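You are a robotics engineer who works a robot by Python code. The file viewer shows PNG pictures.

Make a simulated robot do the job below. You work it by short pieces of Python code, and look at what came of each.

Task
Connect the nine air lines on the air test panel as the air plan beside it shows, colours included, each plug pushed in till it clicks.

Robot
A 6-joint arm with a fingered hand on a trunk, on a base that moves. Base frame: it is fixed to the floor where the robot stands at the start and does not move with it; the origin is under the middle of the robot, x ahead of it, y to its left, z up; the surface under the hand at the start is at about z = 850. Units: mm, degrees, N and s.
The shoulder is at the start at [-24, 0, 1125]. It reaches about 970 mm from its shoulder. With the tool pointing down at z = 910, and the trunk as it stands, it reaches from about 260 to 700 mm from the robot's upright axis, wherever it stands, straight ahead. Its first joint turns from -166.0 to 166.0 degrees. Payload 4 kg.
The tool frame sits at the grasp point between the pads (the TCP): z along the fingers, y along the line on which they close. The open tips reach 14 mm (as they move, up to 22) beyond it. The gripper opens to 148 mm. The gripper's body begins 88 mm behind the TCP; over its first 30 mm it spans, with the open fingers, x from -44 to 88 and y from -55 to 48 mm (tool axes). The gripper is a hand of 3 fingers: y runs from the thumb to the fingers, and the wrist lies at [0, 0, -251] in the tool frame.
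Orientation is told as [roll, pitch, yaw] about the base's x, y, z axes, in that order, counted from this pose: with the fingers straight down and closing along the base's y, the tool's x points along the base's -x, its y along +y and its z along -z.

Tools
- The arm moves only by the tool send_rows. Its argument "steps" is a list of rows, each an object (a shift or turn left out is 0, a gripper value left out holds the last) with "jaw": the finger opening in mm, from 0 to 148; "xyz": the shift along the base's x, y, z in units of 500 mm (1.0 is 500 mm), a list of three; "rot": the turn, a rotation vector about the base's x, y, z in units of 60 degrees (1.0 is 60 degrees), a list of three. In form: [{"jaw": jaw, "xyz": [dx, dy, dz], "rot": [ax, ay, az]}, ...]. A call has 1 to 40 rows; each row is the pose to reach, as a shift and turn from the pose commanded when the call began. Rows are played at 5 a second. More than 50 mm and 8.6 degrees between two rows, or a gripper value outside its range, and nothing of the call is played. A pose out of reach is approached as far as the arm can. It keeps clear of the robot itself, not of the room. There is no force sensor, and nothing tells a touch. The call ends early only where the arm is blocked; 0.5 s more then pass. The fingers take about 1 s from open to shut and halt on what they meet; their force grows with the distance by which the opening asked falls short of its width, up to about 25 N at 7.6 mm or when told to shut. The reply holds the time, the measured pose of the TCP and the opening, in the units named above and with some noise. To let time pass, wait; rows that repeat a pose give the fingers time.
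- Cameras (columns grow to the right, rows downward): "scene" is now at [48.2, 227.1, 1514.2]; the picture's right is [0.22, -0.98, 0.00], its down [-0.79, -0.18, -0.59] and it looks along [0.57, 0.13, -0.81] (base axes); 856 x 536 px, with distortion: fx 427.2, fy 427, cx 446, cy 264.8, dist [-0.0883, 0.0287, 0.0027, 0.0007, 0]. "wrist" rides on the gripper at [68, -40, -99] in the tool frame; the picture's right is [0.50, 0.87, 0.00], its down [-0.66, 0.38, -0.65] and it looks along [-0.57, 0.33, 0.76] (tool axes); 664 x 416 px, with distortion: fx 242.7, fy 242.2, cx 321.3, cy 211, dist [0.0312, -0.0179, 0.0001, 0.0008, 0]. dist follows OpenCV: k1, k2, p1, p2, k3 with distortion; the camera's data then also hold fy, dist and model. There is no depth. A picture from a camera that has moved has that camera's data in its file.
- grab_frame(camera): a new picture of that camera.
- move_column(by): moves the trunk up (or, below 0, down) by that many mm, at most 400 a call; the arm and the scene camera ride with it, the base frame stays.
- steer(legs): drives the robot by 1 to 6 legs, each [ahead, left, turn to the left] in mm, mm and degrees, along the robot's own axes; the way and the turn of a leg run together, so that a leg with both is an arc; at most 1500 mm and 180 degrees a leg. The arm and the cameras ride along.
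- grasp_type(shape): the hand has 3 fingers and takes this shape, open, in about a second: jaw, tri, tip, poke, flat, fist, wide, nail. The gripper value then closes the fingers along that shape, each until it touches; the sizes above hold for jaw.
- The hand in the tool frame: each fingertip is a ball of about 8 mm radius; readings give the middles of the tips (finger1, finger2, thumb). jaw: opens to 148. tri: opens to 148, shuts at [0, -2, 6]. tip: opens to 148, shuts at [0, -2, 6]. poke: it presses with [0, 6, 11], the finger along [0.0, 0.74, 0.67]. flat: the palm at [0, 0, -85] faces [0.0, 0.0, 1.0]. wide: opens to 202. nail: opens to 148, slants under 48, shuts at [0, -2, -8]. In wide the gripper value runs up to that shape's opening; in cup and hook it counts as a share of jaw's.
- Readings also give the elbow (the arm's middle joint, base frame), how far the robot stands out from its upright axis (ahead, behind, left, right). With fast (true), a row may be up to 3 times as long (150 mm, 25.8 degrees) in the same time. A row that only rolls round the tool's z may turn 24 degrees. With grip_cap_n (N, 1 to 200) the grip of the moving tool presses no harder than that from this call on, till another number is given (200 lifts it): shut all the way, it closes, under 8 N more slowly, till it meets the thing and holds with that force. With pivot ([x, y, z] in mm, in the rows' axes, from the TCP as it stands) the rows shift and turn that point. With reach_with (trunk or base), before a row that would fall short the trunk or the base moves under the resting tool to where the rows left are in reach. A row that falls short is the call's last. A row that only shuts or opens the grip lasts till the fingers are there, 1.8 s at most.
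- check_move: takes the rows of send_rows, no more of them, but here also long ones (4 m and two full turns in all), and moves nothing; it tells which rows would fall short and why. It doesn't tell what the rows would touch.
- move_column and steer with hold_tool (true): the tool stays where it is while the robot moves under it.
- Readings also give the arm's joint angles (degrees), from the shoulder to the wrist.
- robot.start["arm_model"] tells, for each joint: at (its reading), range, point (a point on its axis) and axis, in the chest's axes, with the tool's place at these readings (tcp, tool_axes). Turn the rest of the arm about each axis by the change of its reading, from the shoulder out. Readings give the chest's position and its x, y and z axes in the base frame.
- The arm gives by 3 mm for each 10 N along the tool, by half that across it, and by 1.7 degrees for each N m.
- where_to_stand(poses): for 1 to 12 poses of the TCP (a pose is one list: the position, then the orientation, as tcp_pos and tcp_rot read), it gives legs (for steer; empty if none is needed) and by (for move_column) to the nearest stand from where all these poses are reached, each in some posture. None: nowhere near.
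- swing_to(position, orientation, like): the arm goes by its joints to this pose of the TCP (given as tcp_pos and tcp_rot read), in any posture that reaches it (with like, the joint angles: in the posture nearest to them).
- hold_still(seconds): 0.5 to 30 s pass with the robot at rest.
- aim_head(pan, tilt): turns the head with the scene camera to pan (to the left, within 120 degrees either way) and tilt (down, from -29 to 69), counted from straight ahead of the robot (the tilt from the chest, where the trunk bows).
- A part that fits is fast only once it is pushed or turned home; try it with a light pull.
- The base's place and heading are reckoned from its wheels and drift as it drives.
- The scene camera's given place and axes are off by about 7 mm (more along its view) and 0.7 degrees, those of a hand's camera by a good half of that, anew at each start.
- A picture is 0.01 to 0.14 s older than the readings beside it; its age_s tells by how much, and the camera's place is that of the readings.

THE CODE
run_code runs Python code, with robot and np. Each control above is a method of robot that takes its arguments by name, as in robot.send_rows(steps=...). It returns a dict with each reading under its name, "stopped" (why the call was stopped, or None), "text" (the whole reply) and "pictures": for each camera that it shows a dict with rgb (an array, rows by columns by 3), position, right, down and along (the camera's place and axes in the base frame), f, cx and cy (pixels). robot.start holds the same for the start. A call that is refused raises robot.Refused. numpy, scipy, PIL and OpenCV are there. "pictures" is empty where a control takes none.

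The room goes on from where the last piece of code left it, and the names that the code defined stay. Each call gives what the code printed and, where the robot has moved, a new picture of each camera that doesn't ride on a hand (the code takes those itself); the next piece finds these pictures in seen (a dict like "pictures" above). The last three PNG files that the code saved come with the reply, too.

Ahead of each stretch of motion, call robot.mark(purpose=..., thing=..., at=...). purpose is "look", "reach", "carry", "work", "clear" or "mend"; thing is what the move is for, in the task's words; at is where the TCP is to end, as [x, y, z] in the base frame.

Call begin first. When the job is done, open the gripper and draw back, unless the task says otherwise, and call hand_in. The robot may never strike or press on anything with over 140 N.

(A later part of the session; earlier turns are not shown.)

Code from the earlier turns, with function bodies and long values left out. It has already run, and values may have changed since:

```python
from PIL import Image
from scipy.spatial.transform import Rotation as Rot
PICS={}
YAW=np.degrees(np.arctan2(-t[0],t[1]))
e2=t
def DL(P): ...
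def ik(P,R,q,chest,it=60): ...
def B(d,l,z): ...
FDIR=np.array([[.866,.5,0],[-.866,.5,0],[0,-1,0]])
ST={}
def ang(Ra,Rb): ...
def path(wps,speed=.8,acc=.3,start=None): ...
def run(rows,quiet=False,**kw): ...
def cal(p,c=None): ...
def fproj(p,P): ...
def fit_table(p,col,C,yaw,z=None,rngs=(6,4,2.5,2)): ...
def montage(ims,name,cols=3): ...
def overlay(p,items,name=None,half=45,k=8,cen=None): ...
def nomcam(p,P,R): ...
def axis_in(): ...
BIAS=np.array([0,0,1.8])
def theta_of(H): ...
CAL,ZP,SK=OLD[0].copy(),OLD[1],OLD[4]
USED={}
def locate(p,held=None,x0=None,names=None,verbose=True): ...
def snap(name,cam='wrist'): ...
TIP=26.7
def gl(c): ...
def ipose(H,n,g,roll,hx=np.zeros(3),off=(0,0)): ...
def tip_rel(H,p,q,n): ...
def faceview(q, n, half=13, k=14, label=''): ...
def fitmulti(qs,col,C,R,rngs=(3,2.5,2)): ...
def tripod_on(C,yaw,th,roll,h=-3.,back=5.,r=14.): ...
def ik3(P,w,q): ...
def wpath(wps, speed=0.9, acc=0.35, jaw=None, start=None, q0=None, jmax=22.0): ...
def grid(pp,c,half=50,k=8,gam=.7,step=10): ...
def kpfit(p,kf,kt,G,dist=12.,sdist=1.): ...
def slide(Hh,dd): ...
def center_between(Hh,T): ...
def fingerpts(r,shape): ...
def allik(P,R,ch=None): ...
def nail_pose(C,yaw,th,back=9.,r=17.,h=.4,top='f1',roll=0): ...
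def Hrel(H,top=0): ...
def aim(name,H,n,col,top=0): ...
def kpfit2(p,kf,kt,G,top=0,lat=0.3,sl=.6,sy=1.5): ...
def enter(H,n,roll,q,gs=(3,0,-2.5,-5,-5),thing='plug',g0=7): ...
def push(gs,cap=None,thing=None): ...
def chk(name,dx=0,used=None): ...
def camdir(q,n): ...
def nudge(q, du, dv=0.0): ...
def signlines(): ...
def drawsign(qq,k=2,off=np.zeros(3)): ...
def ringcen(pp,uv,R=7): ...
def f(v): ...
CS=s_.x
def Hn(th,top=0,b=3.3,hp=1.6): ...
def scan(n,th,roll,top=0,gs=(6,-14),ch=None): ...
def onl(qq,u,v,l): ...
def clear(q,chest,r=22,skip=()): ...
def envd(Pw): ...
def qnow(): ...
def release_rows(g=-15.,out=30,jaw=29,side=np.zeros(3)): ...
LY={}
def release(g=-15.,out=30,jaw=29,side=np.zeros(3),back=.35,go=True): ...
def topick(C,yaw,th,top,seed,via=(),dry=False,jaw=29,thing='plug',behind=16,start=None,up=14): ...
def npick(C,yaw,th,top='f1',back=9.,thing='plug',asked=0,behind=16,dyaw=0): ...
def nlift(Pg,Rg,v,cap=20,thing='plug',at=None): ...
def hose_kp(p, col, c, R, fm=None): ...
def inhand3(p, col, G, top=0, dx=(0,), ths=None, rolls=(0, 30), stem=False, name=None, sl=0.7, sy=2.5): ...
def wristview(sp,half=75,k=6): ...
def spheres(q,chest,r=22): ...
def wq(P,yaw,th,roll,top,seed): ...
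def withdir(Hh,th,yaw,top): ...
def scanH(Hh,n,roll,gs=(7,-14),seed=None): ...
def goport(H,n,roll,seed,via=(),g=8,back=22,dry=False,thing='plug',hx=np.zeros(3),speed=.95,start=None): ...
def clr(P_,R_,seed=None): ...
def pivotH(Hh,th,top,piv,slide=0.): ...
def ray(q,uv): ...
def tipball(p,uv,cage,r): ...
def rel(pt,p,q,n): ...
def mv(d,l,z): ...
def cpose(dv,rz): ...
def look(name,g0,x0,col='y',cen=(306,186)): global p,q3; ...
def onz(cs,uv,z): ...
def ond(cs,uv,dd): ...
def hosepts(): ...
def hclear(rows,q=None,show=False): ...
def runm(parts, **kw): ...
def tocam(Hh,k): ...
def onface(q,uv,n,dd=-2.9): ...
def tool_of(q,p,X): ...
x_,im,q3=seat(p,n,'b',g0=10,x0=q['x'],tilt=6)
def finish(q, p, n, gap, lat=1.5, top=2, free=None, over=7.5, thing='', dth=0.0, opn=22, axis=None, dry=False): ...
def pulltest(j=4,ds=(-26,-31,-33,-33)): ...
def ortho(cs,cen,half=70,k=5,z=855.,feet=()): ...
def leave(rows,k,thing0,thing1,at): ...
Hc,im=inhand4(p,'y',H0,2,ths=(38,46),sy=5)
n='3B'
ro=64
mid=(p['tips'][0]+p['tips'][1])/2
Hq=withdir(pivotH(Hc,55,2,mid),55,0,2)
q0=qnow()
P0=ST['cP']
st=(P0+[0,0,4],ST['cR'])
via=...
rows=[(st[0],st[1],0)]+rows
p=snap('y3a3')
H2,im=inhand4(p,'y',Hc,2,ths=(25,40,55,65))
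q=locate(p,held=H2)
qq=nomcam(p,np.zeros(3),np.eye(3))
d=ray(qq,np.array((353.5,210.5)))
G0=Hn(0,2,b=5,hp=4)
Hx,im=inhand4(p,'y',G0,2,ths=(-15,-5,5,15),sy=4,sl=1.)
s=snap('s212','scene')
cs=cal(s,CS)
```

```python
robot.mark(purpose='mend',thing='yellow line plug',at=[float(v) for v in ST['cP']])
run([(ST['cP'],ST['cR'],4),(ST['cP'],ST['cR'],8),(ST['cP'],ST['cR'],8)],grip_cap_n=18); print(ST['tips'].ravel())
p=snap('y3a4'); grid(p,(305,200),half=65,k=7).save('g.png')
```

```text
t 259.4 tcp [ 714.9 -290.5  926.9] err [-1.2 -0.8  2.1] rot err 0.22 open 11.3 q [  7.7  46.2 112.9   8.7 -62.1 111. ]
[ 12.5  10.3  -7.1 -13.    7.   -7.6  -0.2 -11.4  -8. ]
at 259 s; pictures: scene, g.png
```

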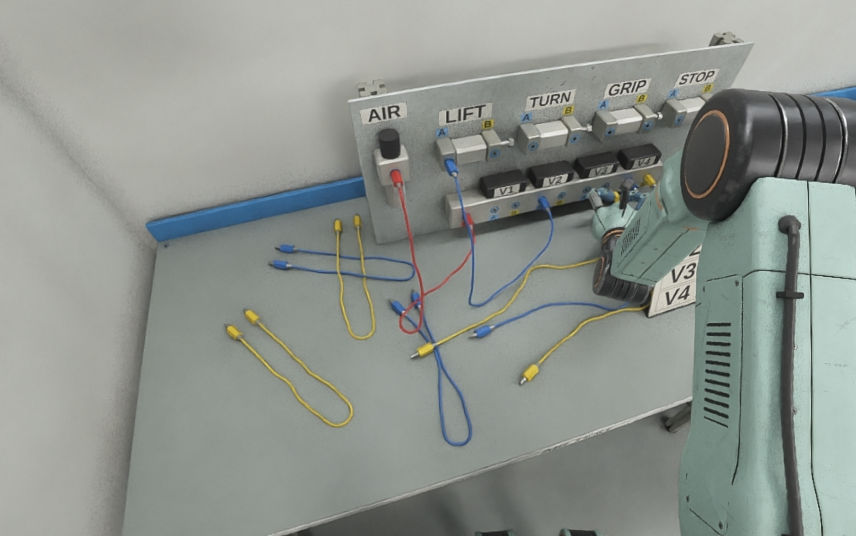

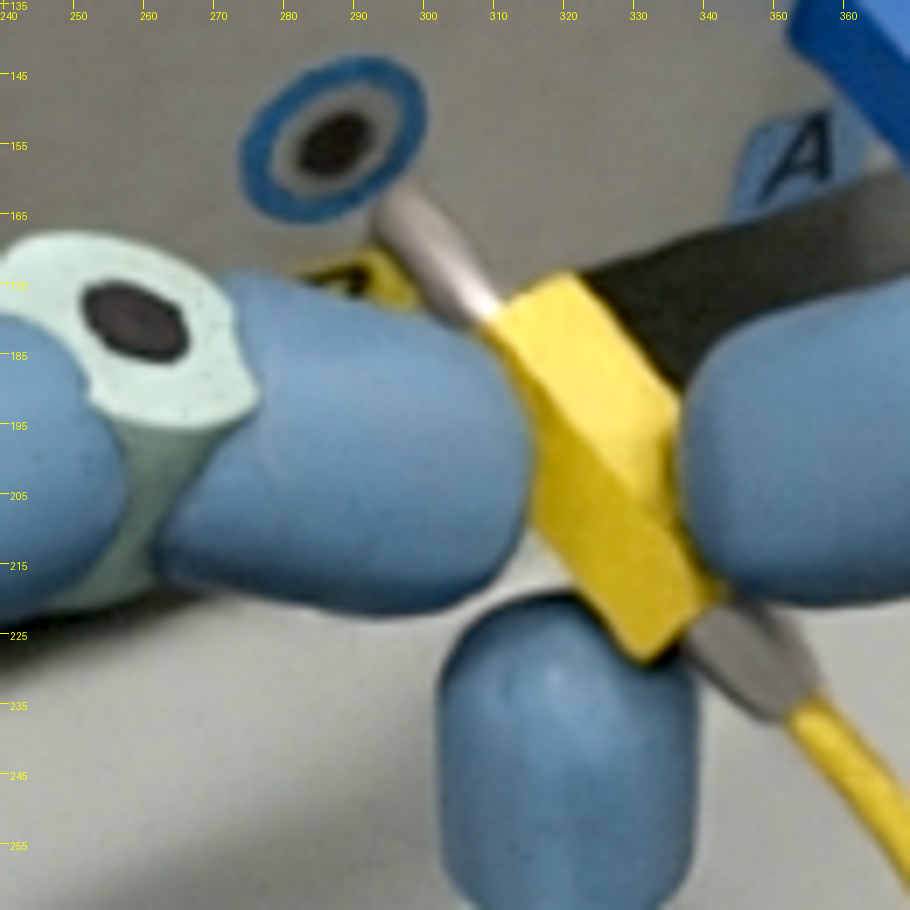

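```python
H3,im=inhand4(p,'y',Hn(42,2,b=5),2,ths=(36,46),dx=(0,-3),stem=True,sy=4)
q=locate(p,held=H3,x0=q['x']); print(tip_rel(H3,p,q,n)); im.save('a.png')
for sy in (2,6):
    Hk=kpfit2(p,np.array([354.2,235.2]),np.array([294.6,162.6]),H3,top=2,lat=0,sl=.6,sy=sy); print(Hrel(Hk,2),tip_rel(Hk,p,q,n))
```

```text
fit c [-2.5 -2.3 -2.2] yaw -7.2 th 38.1 tip [18.4 -5.6 14.1] tips [ -7.8 -11.3   0.1  -8.7  14.4   0.    7.    4.7  12.7] score [67, 67, 67, 47]
hand off [-0.6 -3.2  2.2  0.1  0.  -0.1] sd [0.2 0.1 0.2] {'2B': 48, '3A': 29, '3B': 43} score 114
(array([-14.7,   3.2,   8.3]), array([ 11.4,  13.9, -59.8]))
res [-0.5 -0.5  0.2  1.2 -1.7 -3.2]
c [-2.6 -1.9 -1.5] yaw -6.4 th 38.1 tip [18.3 -4.9 14.8] (array([-14.2,   3.1,   7.4]), array([ 11.8,  13.2, -59.4]))
res [-0.1 -0.1  0.1  0.2 -0.4 -1.5]
c [-3.2 -1.5 -1.1] yaw -9.1 th 34.1 tip [18.6 -5.7 13.7] (array([-14.9,   3.6,   8.6]), array([ 14.2,  17.3, -58.3]))
at 259 s; pictures: a.png
```

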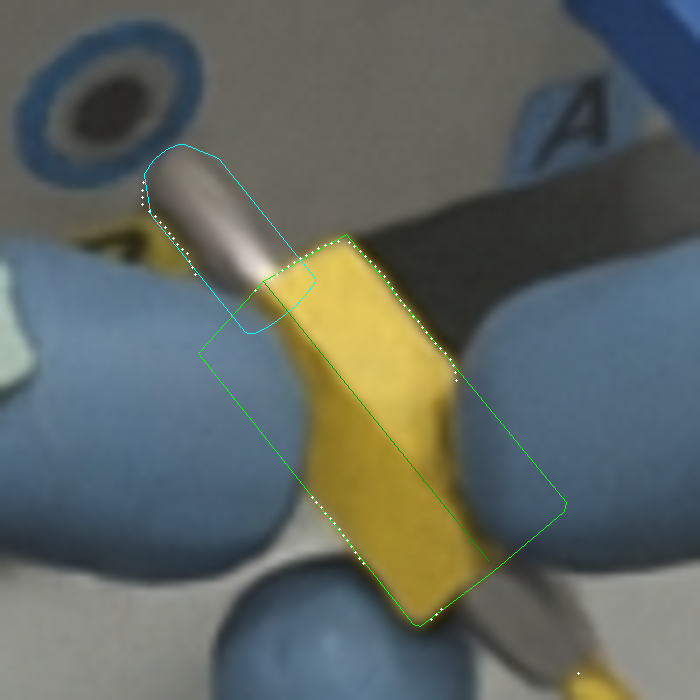

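```python
def near(Hh,q,th,ro,g=3.5,top=2,thing='',yaw=None,off=(0,0),speed=.35):
    L=np.cross(FDIR[top],[0,0,1.]); yaw=np.degrees(np.arcsin(Hh[1][:,0]@L)) if yaw is None else yaw
    P1,R1=ipose(withdir(Hh,th,yaw,top),n,g,ro,B(*q['x'][:3])); R1=q['dR'].T@R1; P1=P1+mv(0,*off); print('turn',round(ang(R1,ST['cR']),1),clr(P1,R1))
    rows=path([(P1,R1,ST['jaw'])],speed=speed,acc=.25)
    robot.mark(purpose='work',thing=thing,at=[float(v) for v in P1]); run(rows+[rows[-1]]); print(ST['tips'].ravel())
def aim(name,col,G,top,x0,ths=None,used=None):
    global p,q
    p=snap(name); Hh,im=inhand4(p,col,G,top,ths=ths or (theta_of(G),),rolls=(0,20,40),sy=4)
    if used is not None: USED[n]=used
    q=locate(p,held=Hh,x0=x0); USED.pop(n,None); print('tip',tip_rel(Hh,p,q,n))
    montage([im,faceview(q,n,k=27).resize((700,700))],'a.png',2); return Hh
near(H3,q,54,65,thing='yellow line plug into V3 B',yaw=-6)
H4=aim('y3a5','y',H3,2,q['x'])
```

```text
turn 11.2 [(10, 'manif', 'fing2t'), (18, 'table', 'fing4b'), (29, 'sign', 'cable'), (30, 'plugs', 'fing2a')]
t 261.1 tcp [ 726.1 -293.   922.2] err [-0.5  1.4  2.6] rot err 0.43 open 8.5 q [  6.7  47.7 110.   11.8 -61.2  97.9]
[ 12.9   5.4  -6.9 -13.4   6.   -6.9   0.2  -7.5 -11.5]
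fit c [ 0.  -0.2 -0.1] yaw -2.4 th 36.5 tip [21.4 -1.3 15.8] tips [ -7.8 -13.    2.6  -9.4  13.2   1.5  -0.7   0.3  13.6] score [54, 53, 35]
hand off [-0.2 -2.   2.5 -0.1 -0.4 -0.2] sd [0.1 0.1 0.2] {'2B': 34, '3A': 48, '3B': 35} score 112
tip (array([-0.4,  4. , -3.6]), array([ 17.1,   2. , -68.5]))
at 261 s; pictures: scene, a.png
```

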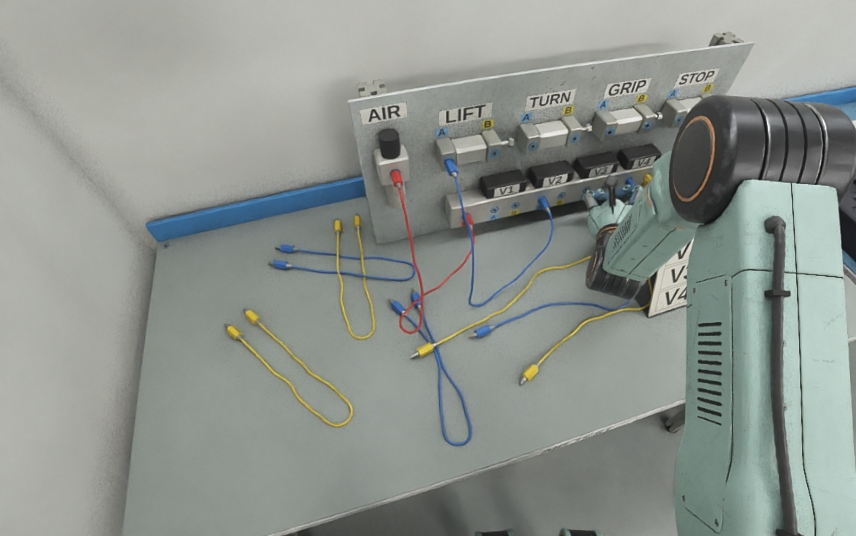

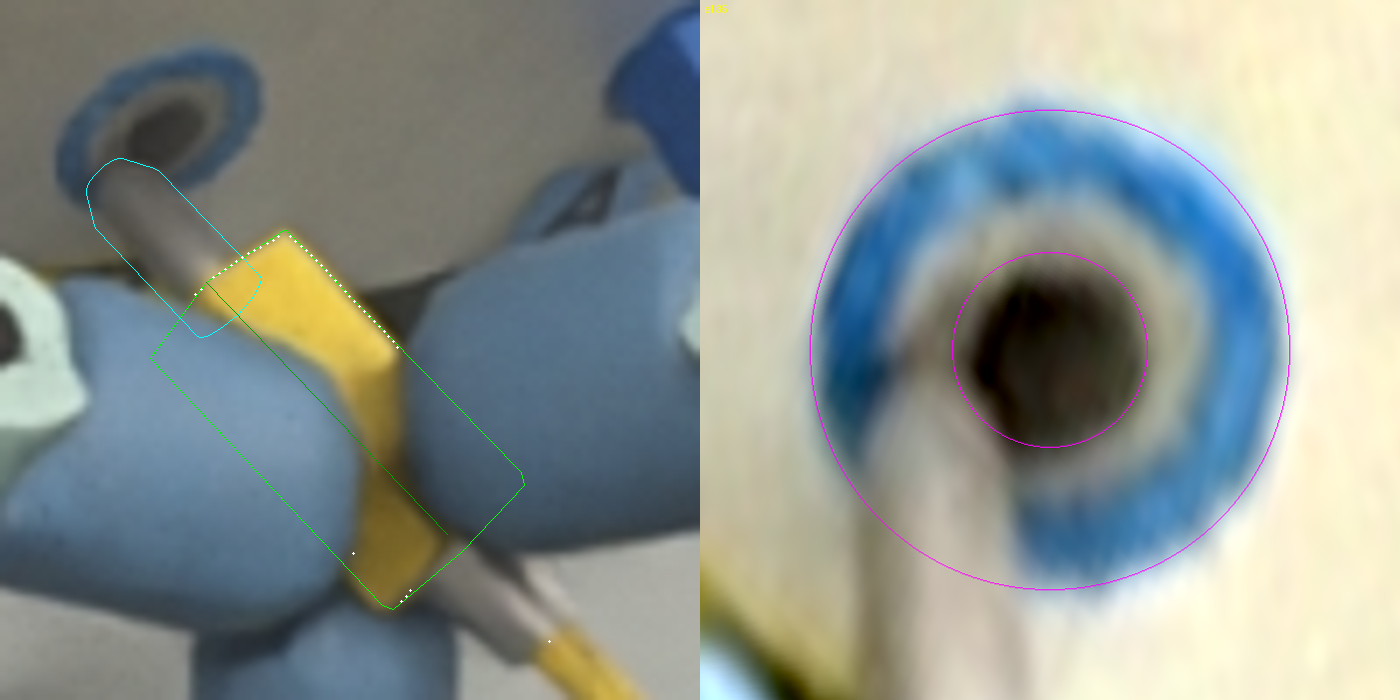

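```python
Ht=tocam(H4,1.2); ball=Ht[0]+Ht[1][:,0]*(TIP-2.9); b0=rel(ball,p,q,n); print(b0,onface(q,(289.8,166.9),n,b0[0])[0],onface(q,(289.8,166.9),n,-2.9)[0])
def hookrows(Ht,p,q,depth=5.,top=2,lift=1.,frac=1.,dth=0.):
    # tip into the mouth, then the pinch goes round to the port's axis while the stem slides in
    T=p['tips']; pin=[i for i in range(3) if i!=top]; mid=(T[pin[0]]+T[pin[1]])/2; a=Ht[1][:,0]; pc=Ht[0]+a*((mid-Ht[0])@a); ball=Ht[0]+a*(TIP-2.9)
    b0=rel(ball,p,q,n); c0=rel(pc,p,q,n); v=b0-c0; Ln=np.linalg.norm(v); R_=ST['cR']; j=ST['jaw']; X0=ST['cP']+R_@pc; print('ball',b0.round(1),'pinch off',(-v).round(1))
    u=R_@FDIR[top]; u-=axis_in()*(u@axis_in()); u/=np.linalg.norm(u)
    def row(bd,w,rot=0.,lat=(0,0)):
        s_=v[1:]*(1-w); c=np.r_[bd-np.sqrt(Ln**2-s_@s_),np.array(lat)-s_]; Rw=Rot.from_rotvec(np.cross(u,-axis_in())*np.radians(rot)).as_matrix()@R_
        return X0+mv(*(c-c0))-Rw@pc,Rw,j
    d0=min(b0[0],-3.5-lift); pre=[row(d0,0,lat=b0[1:]*.4)] if np.linalg.norm(b0[1:])>2.5 else []
    A=pre+[row(max(d0,-5),0),row(-1.8,0),row(.3,0)]
    Bq=[row(1.2,.4*frac,dth*.2),row(2,.8*frac,dth*.5),row(depth-2.9+1,frac,dth),row(depth-2.9+1,frac,dth)]
    ST['hk']=dict(row=row,frac=frac,dth=dth); return A,Bq
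A,Bq=hookrows(Ht,p,q,depth=6)
robot.mark(purpose='work',thing='yellow line plug into V3 B',at=[float(v) for v in Bq[-1][0]]); run(A+Bq); print(ST['tips'].ravel())
x_=look('y3a6',9,q['x'][:3]+[-1,0,0],cen=(316,190))
```

```text
[-3.8  3.8 -2.8] [-3.8  4.2 -1.5] [-2.9  3.5 -2.6]
ball [-3.8  3.8 -2.8] pinch off [-30.6  -9.4  -1.1]
t 263.2 tcp [ 730.2 -286.9  926.2] err [-2.9  1.9  2.7] rot err 0.43 open 8.8 q [  5.8  47.2 109.8  12.9 -60.6  97.4]
[ 12.6   8.2  -5.8 -12.7   7.5  -7.   -0.3 -11.4  -7.7]
3B gap 9.4 yaw 7.9 pitch 5.5 roll -1 score 41 rings {'2B': 47, '3A': 19, '3B': 33} hand off [-1.8 -2.6  2.3]
[array([-29.1,  -5.7,  11.1]), array([-32.3,   2.7, -12.6]), array([-20.6,  14.4,   2.6])]
at 263 s; pictures: scene, a.png
```

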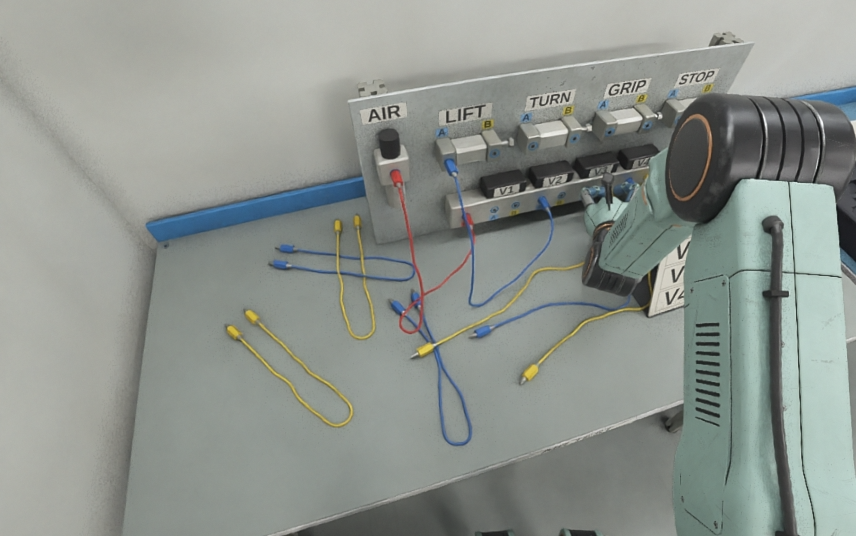

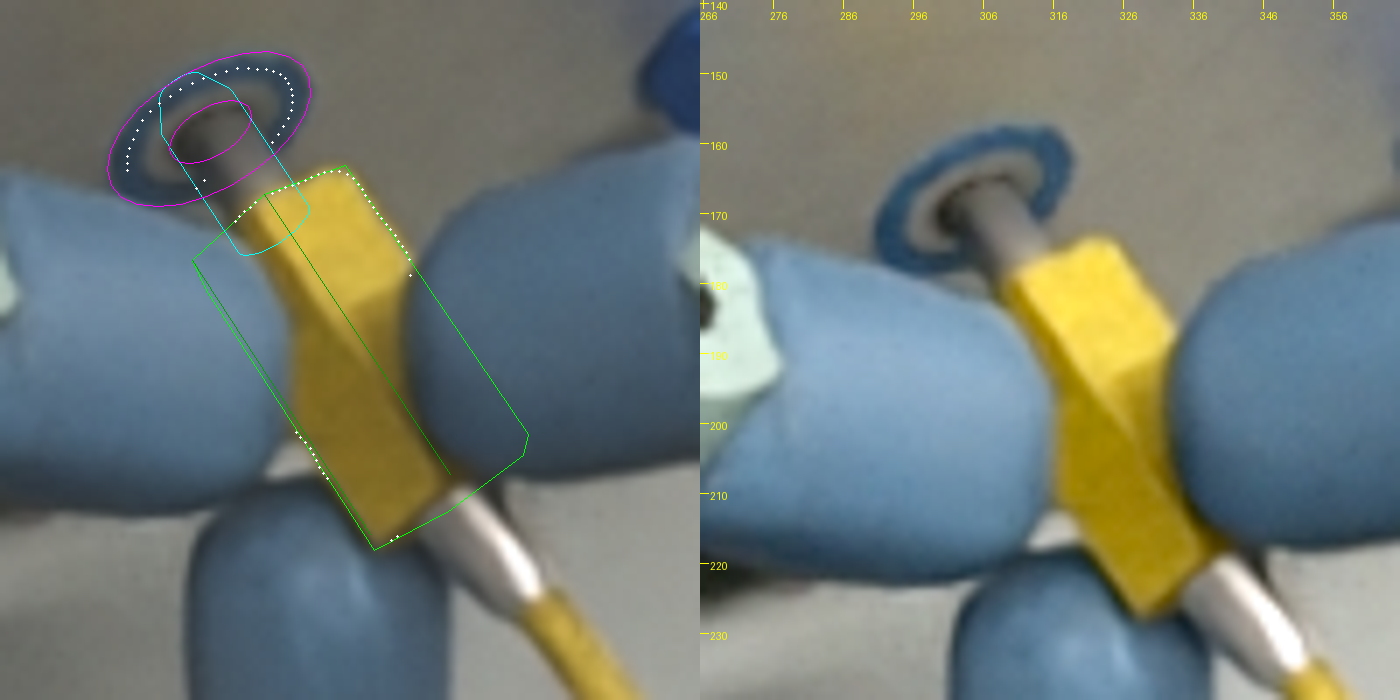

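```python
def home(p,q,gap,corr,top=2,dth=0.,jaw=2,free=-.5,over=7.,thing=''):
    T=p['tips']; pin=[i for i in range(3) if i!=top]; mid=(T[pin[0]]+T[pin[1]])/2; R_=ST['cR']; X0=ST['cP']+R_@mid; give=free-q['x'][0]
    u=R_@FDIR[top]; u-=axis_in()*(u@axis_in()); u/=np.linalg.norm(u); D=gap-give
    def pose(d,w=1.):
        Rw=Rot.from_rotvec(np.cross(u,-axis_in())*np.radians(dth*w)).as_matrix()@R_; return X0+mv(d,*corr)-Rw@mid,Rw
    ds=np.linspace(1.,D+over,max(4,int((D+over)/3.6)+1)); rows=[pose(d,min(1,(i+1)/3))+(ST['jaw'] if i==0 else jaw,) for i,d in enumerate(ds)]; rows.append(rows[-1])
    print(clr(*rows[0][:2])[:3],clr(*pose(D))[:3]); ST['fin']=dict(pose=lambda d:pose(D+28.5+d),thing=thing)
    robot.mark(purpose='work',thing=thing,at=[float(v) for v in rows[-1][0]]); run(rows,grip_cap_n=200); print(ST['tips'].ravel())
home(p,q3,9.4,(3.,1.6),dth=4,thing='yellow line plug into V3 B')
x_=look('y3a7',1,q3['x'][:3]+[-4,0,0],cen=(316,190))
```

```text
[(4, 'manif', 'fing2t'), (23, 'table', 'fing4b'), (34, 'sign', 'cable')] [(-2, 'manif', 'fing2t'), (23, 'table', 'fing4b'), (27, 'sign', 'cable')]
t 265.0 tcp [ 744.4 -286.   927.5] err [-3.5 -0.7  2.3] rot err 0.52 open 1.5 q [  6.7  47.8 107.9   7.9 -59.3  99.2]
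[ 12.6   8.2  -5.8 -15.    8.4  -5.7  -0.4   5.  -17.7]
3B gap 7.6 yaw 9.1 pitch 1.9 roll 49 score 28 rings {'2B': 38, '3A': 9, '3B': 19} hand off [-1.9 -3.9  2. ]
[array([-14.1,  -3.9,  12.3]), array([-17. ,   3.6, -14.1]), array([-23.8,   8.3,   3.3])]
at 265 s; pictures: scene, a.png
```

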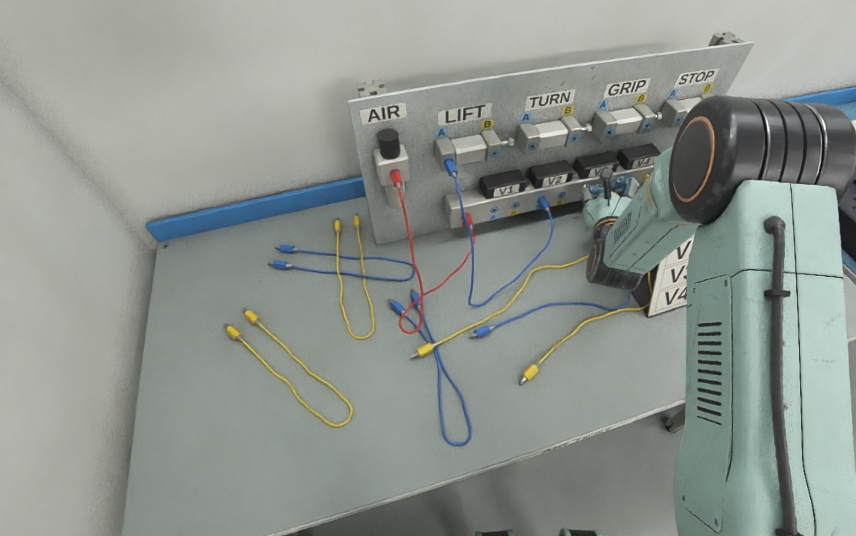

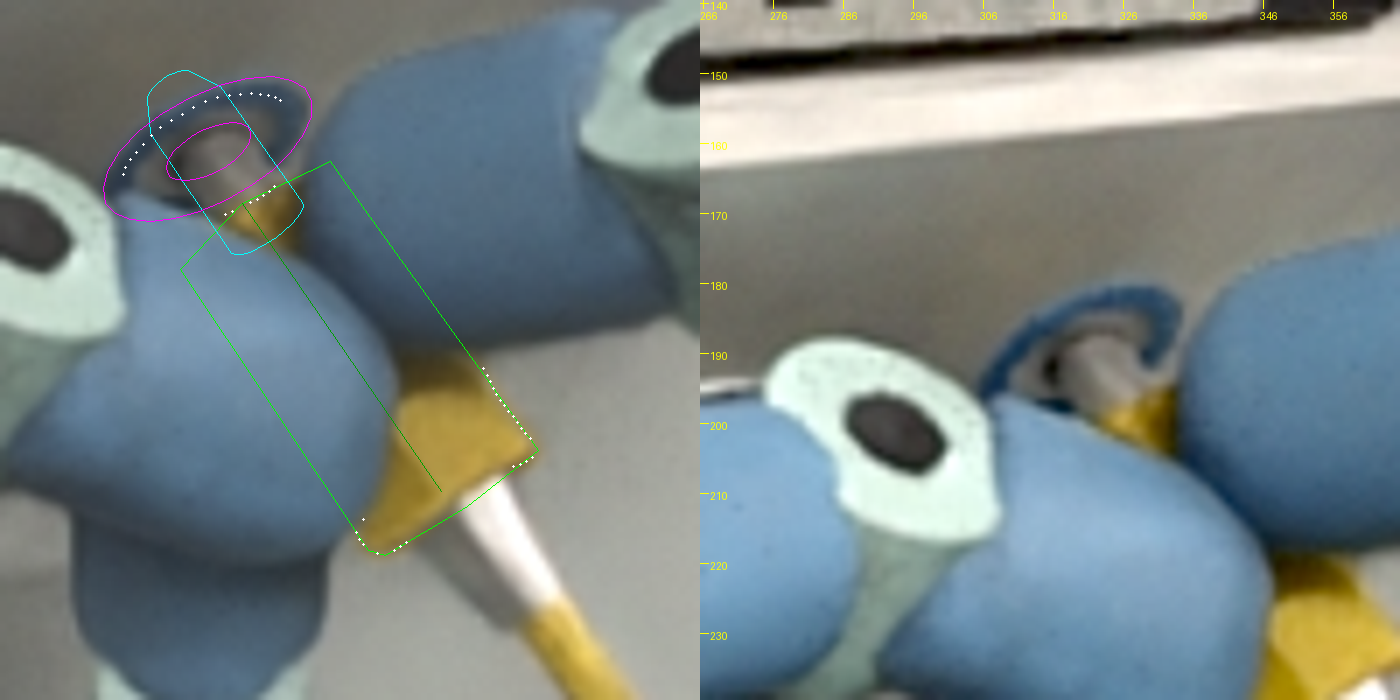

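```python
a,b=finish(q3,p,n,7.6,lat=0.3,free=-.5,thing='yellow line plug into V3 B',dry=True)
u=ST['cR']@FDIR[2]; u-=axis_in()*(u@axis_in()); u/=np.linalg.norm(u); P0=ST['cP']; R_=ST['cR']; Pe=a[-1][0]; D=(Pe-P0)@axis_in(); print(D,DL(Pe-P0))
a2=[(P0-axis_in()*1.4+u*1.5,R_,12),(P0-axis_in()*2.5+u*5,R_,22),(P0-axis_in()*8+u*8,R_,22),(Pe+axis_in()*3+u*5,R_,22),(Pe+u*.5,R_,22),(Pe,R_,8),(Pe,R_,8)]
robot.mark(purpose='mend',thing='yellow line plug into V3 B',at=[float(v) for v in Pe]); run(a2,grip_cap_n=15); print(ST['tips'].ravel())
x_=look('y3a8',7.5,[-.3,-2.5,2.3],cen=(316,186))
```

```text
from [-15.    2.1   1.1] clear [(14, 'manif', 'fing2t'), (22, 'table', 'fing4b'), (23, 'sign', 'cable')] [(6, 'manif', 'fing2t'), (22, 'table', 'fing4b'), (23, 'sign', 'cable')] [(5, 'manif', 'fing2t'), (22, 'table', 'fing4b'), (24, 'sign', 'cable')]
-22.37975386595522 [-22.4  -1.6  -1. ]
t 267.7 tcp [ 725.2 -284.4  926.7] err [-0.4  2.5  2.5] rot err 0.14 open 8.1 q [  8.   46.9 111.7   5.8 -62.2 100.3]
[  8.2   4.7  -8.8 -10.    5.2  -8.6   0.4 -12.   -7.3]
3B gap 8.4 yaw 4.0 pitch 0.2 roll -10 score 50 rings {'2B': 45, '3A': 48, '3B': 36} hand off [-0.6 -2.   2.3]
[array([-36.3,   1.9,   8.8]), array([-38.5,   6.5,  -8.7]), array([-27.1,  17.1,   4. ])]
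at 268 s; pictures: scene, a.png
```

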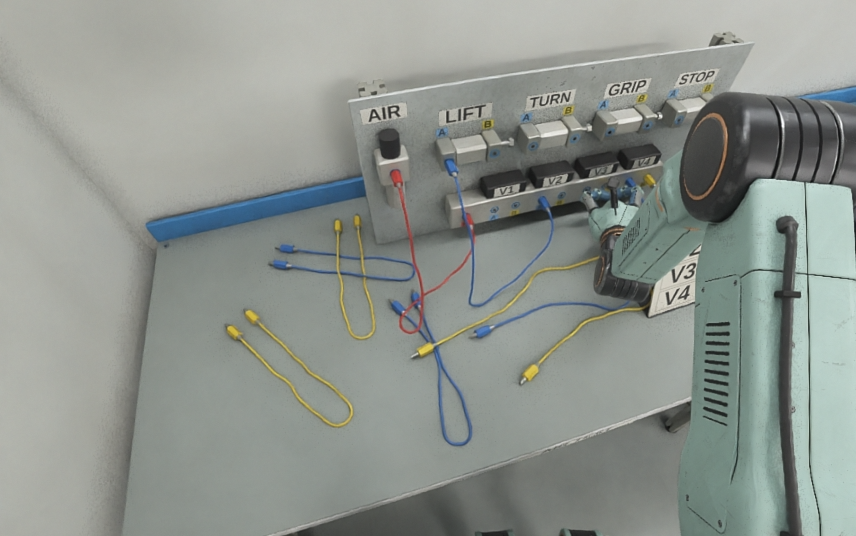

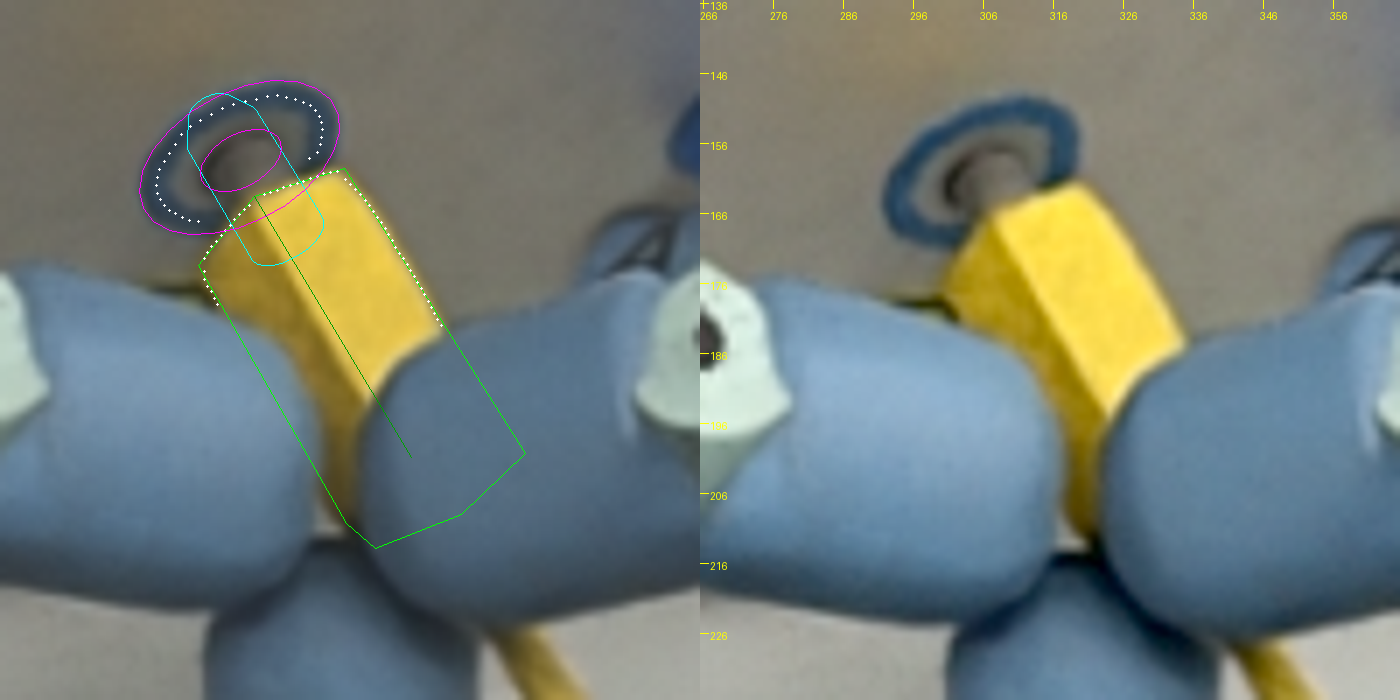

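```python
T=p['tips']; mid=(T[0]+T[1])/2; m0=rel(mid,p,q3,n); P0=ST['cP']; R_=ST['cR']; print(m0)
def pose(d,la=0.): return P0+mv(d-m0[0],la*(u@e2)-m0[1],la*u[2]-m0[2]),R_
rows=[(P0-axis_in()*1,R_,17),pose(-39,-.5)+(17,),pose(-39,-.5)+(8,),pose(-38,0)+(8,)]+[pose(d,.4)+(8,) for d in (-35,-31.5,-28,-24.5,-21.5,-21.5)]
ST['fin']=dict(pose=lambda d:pose(d,.4),thing='yellow line plug into V3 B')
robot.mark(purpose='work',thing='yellow line plug into V3 B',at=[float(v) for v in rows[-1][0]]); run(rows,grip_cap_n=200); print(ST['tips'].ravel())
x_=look('y3a9',1,[-6,-2,2.3],cen=(316,186))
```

```text
[-37.4   4.2   0.1]
t 270.8 tcp [ 732.9 -289.9  927.1] err [-8.5  1.   2.9] rot err 0.33 open 10.1 q [  7.8  47.5 109.4   6.4 -60.5 100. ]
[  9.2   6.7 -11.3 -11.6   6.5  -9.4   0.   -8.8  -9.8]
3B gap 0.2 yaw 2.6 pitch 1.4 roll -10 score 53 rings {'2B': 47, '3A': 22} hand off [-7.1 -1.9  1.7]
[array([-29.9,  -2.7,   9.4]), array([-30.5,   2.5, -10.9]), array([-21.5,  11.9,   3.2])]
at 271 s; pictures: scene, a.png
```

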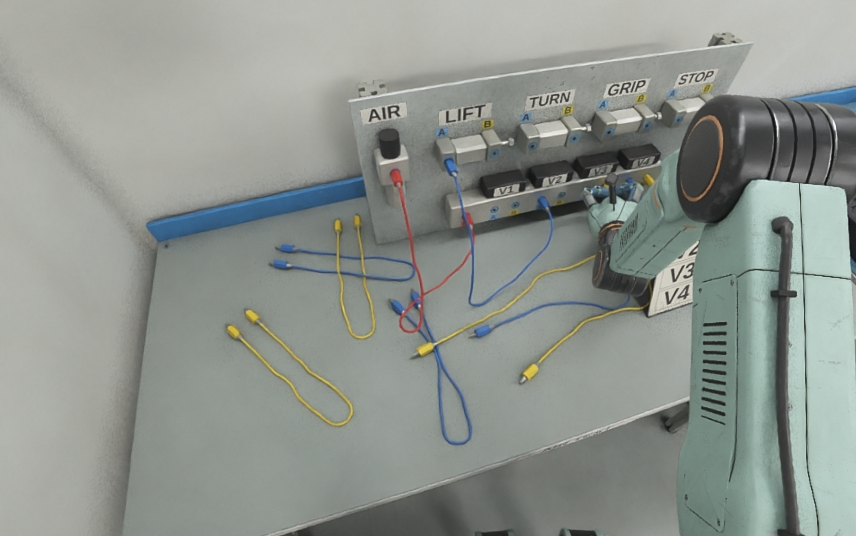

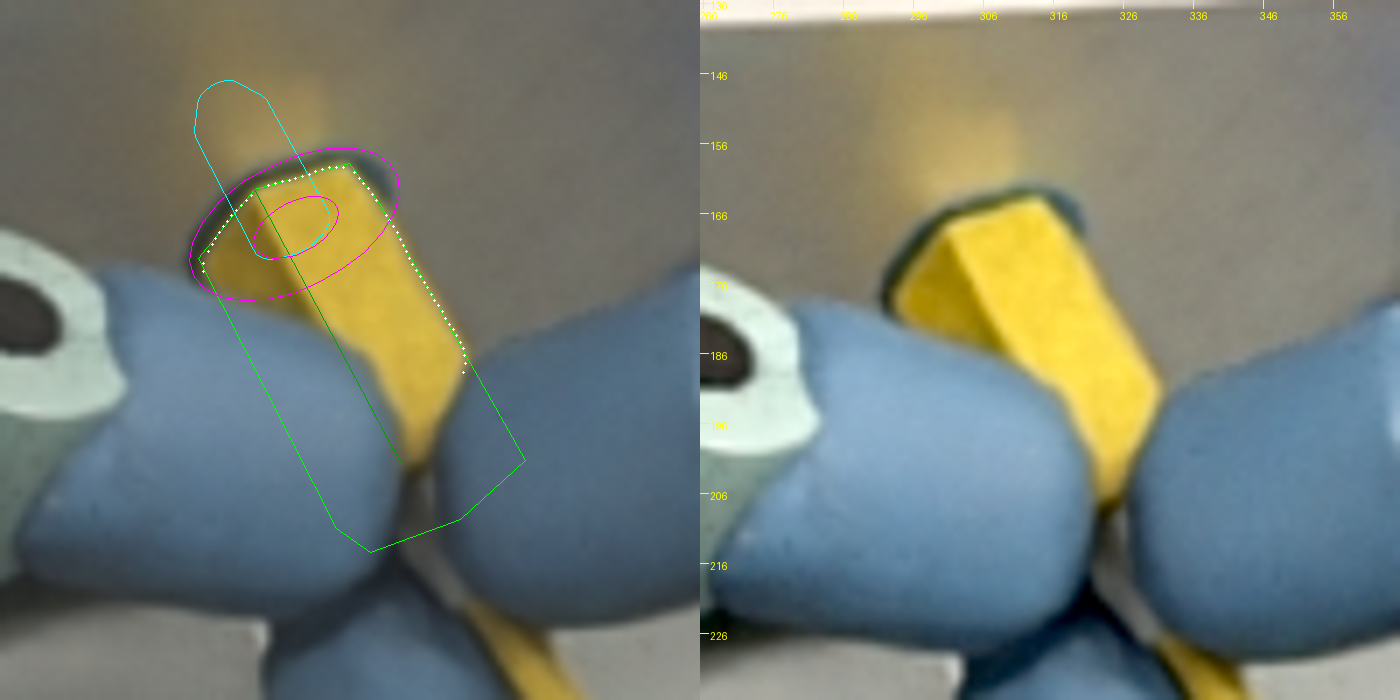

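```python
pulltest(j=5,ds=(-27,-32,-34.5,-34.5))
x_=look('y3a10',.5,[2,-2,2.3],cen=(316,186))
s=snap('s213','scene'); cs=cal(s,CS); ortho(cs,(620,220),half=300,k=2).save('s.png')
```

```text
t 272.1 tcp [ 727.4 -290.   924.8] err [-1.1  0.7  0.6] rot err 0.13 open 4.7 q [  8.2  47.3 110.7   5.6 -61.6 100.4]
[  9.9   3.8  -9.1 -10.2   3.9  -8.3  -0.8  -7.1 -10.9]
3B gap 0.7 yaw -0.3 pitch 0.4 roll 49 score 61 rings {'2B': 45, '3A': 48} hand off [ 0.7 -2.   1.1]
[array([-31.6,  -1.5,   9.5]), array([-33.3,   3.6,  -9.9]), array([-28.6,  11.3,   1.7])]
at 272 s; pictures: scene, a.png, s.png
```

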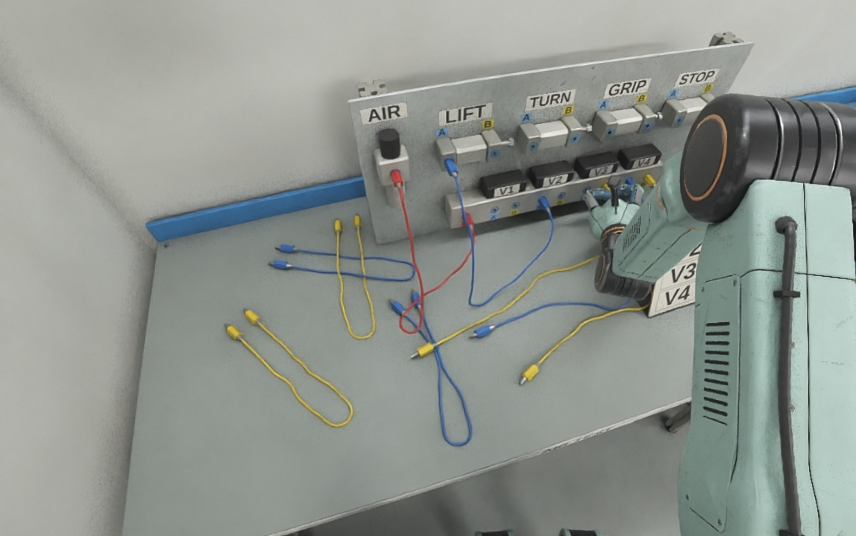

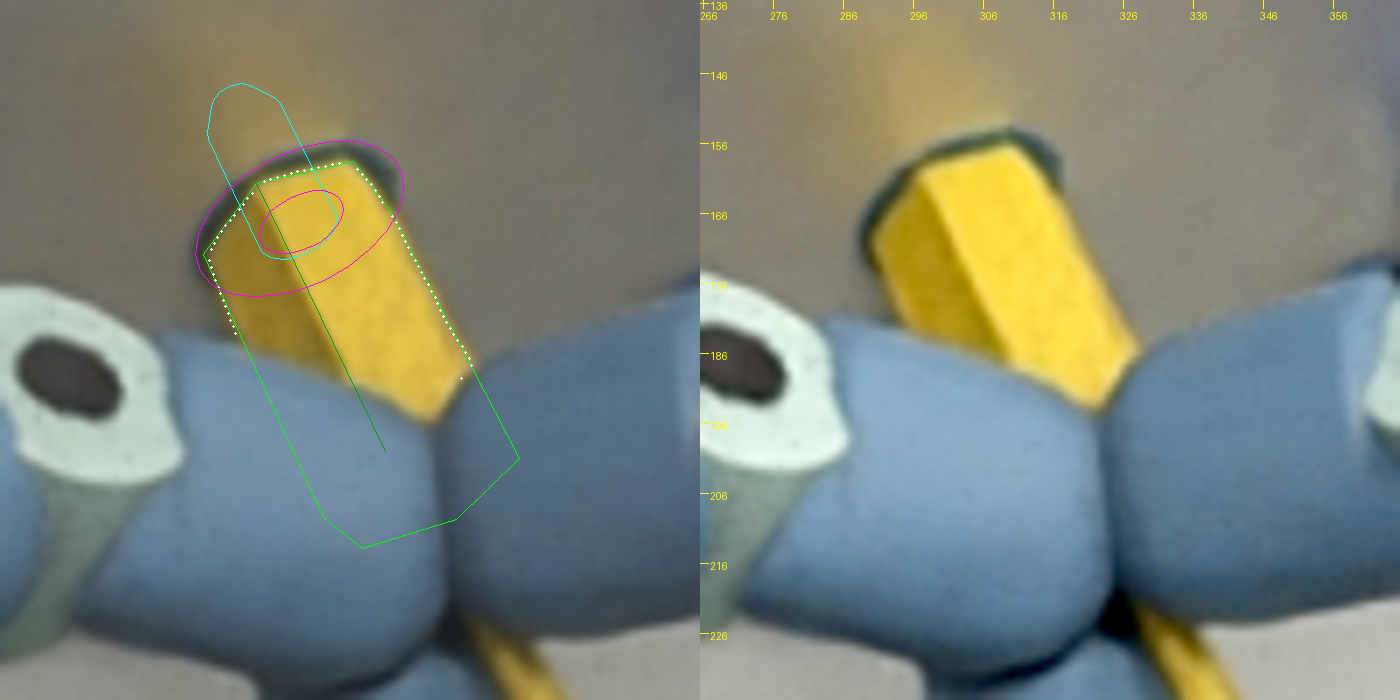

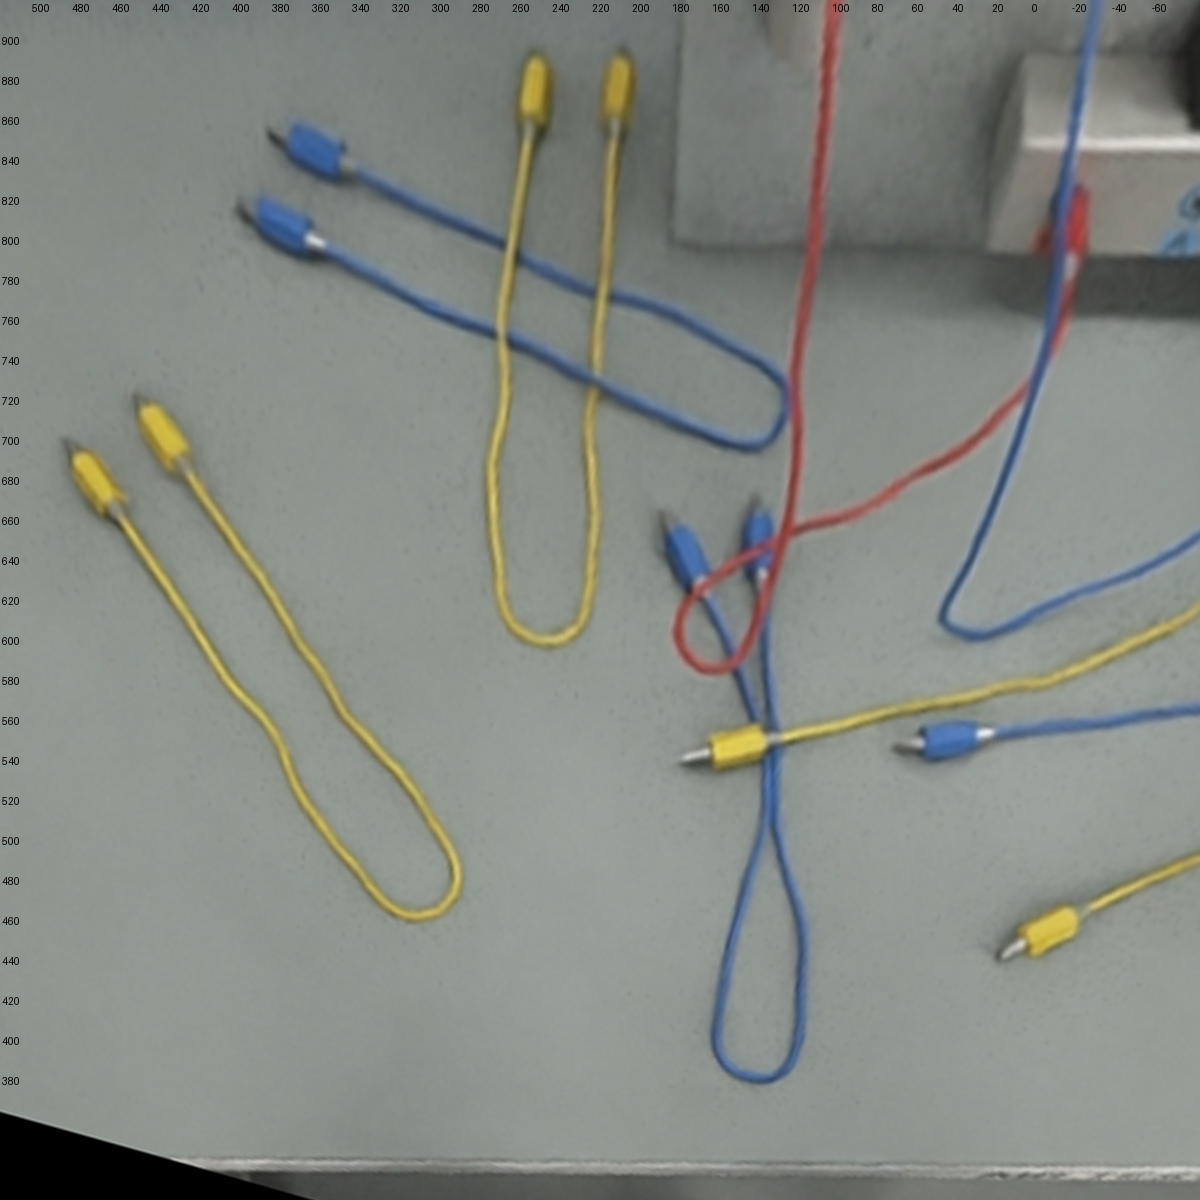

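```python
USED['3B']=1.
pw=PICS['b3b1']; qw=nomcam(pw,pw['cP']+BIAS,pw['cR'])
def redmask(p):
    I=p['rgb'].astype('f4'); return (I[...,0]-I[...,1]>35)&(I[...,0]-I[...,2]>35)&(I[...,1]<.62*I[...,0])
from scipy.ndimage import distance_transform_edt
def along(cs,uv,cams,zs=np.arange(853,1060,2.)):
    X=np.array([onz(cs,uv,z) for z in zs]); out=[]
    for c in cams:
        U=fproj(c,X); ok=(U[:,0]>0)&(U[:,0]<c['rgb'].shape[1]-1)&(U[:,1]>0)&(U[:,1]<c['rgb'].shape[0]-1)&((X-c['position'])@c['along']>10)
        m=np.zeros(len(zs),bool); m[ok]=redmask(c)[U[ok,1].round().astype(int),U[ok,0].round().astype(int)]; out.append(zs[m])
    return out
s0=cal(PICS['s209'],CS)
for uv in ((412,250),(418,275),(422,295),(421,315),(417,329),(409,333),(401,326),(401,316),(408,306),(416,299),(430,291),(445,281),(460,266),(470,250)):
    o=along(s0,uv,[qw])[0]; print(uv,o,[DL(onz(s0,uv,z)).round() for z in o[len(o)//2:len(o)//2+1]])
for k,col,g in (('B2a','b',(B(645,141,ZP),YAW+2)),('B2b','b',(B(640,177,ZP),YAW+22)),('Y3b','y',(B(545,152,ZP),YAW+100)),('B3a','b',LY['B3a']),('Y4a','y',(B(453,-6,ZP),YAW+115))):
    r_=fit_table(cs,col,*g); LY[k]=(r_[0],r_[1]); print(k,DL(r_[0]),r_[1]-YAW,r_[3])
grid(s,(425,325),half=55,k=9).save('s.png')
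```

```text
(412, 250) [] []
(418, 275) [] []
(422, 295) [917. 919. 921. 923. 925. 927. 929. 931. 933.] [array([610., 136., 925.])]
(421, 315) [853. 855. 857. 859. 905. 907. 909.] [array([611., 141., 859.])]
(417, 329) [889. 891. 893.] [array([569., 158., 891.])]
(409, 333) [885. 887. 889. 891.] [array([567., 172., 889.])]
(401, 326) [853. 855. 857. 859. 861. 863. 865. 895. 897. 899. 901. 903.] [array([597., 181., 865.])]
(401, 316) [889. 891. 893. 895. 897. 899. 901. 903. 905. 907. 909. 911. 913.] [array([596., 178., 901.])]
(408, 306) [921. 923.] [array([598., 163., 923.])]
(416, 299) [923. 927. 929.] [array([605., 148., 927.])]
(430, 291) [915. 917. 919. 935. 937.] [array([618., 120., 919.])]
(445, 281) [901. 903. 905. 907. 909. 911. 913. 915. 917. 919. 921. 923. 943. 945.] [array([632.,  89., 915.])]
(460, 266) [915. 917. 919. 921. 923. 925. 927. 929.] [array([650.,  56., 923.])]
(470, 250) [] []
B2a [643.2 140.7 859.9] 3.849071140670773 0.7923710274719115
B2b [637.8 176.3 859.9] 23.64087446418217 0.43411685536016376
Y3b [544.4 151.6 859.9] 103.37207669299548 0.1582202218527573
B3a [548.1  46.4 859.9] 99.73459812421578 0.27381250361123505
Y4a [452.7  -2.6 859.9] 118.12975925103053 0.36008328784374016
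at 272 s; pictures: s.png
```

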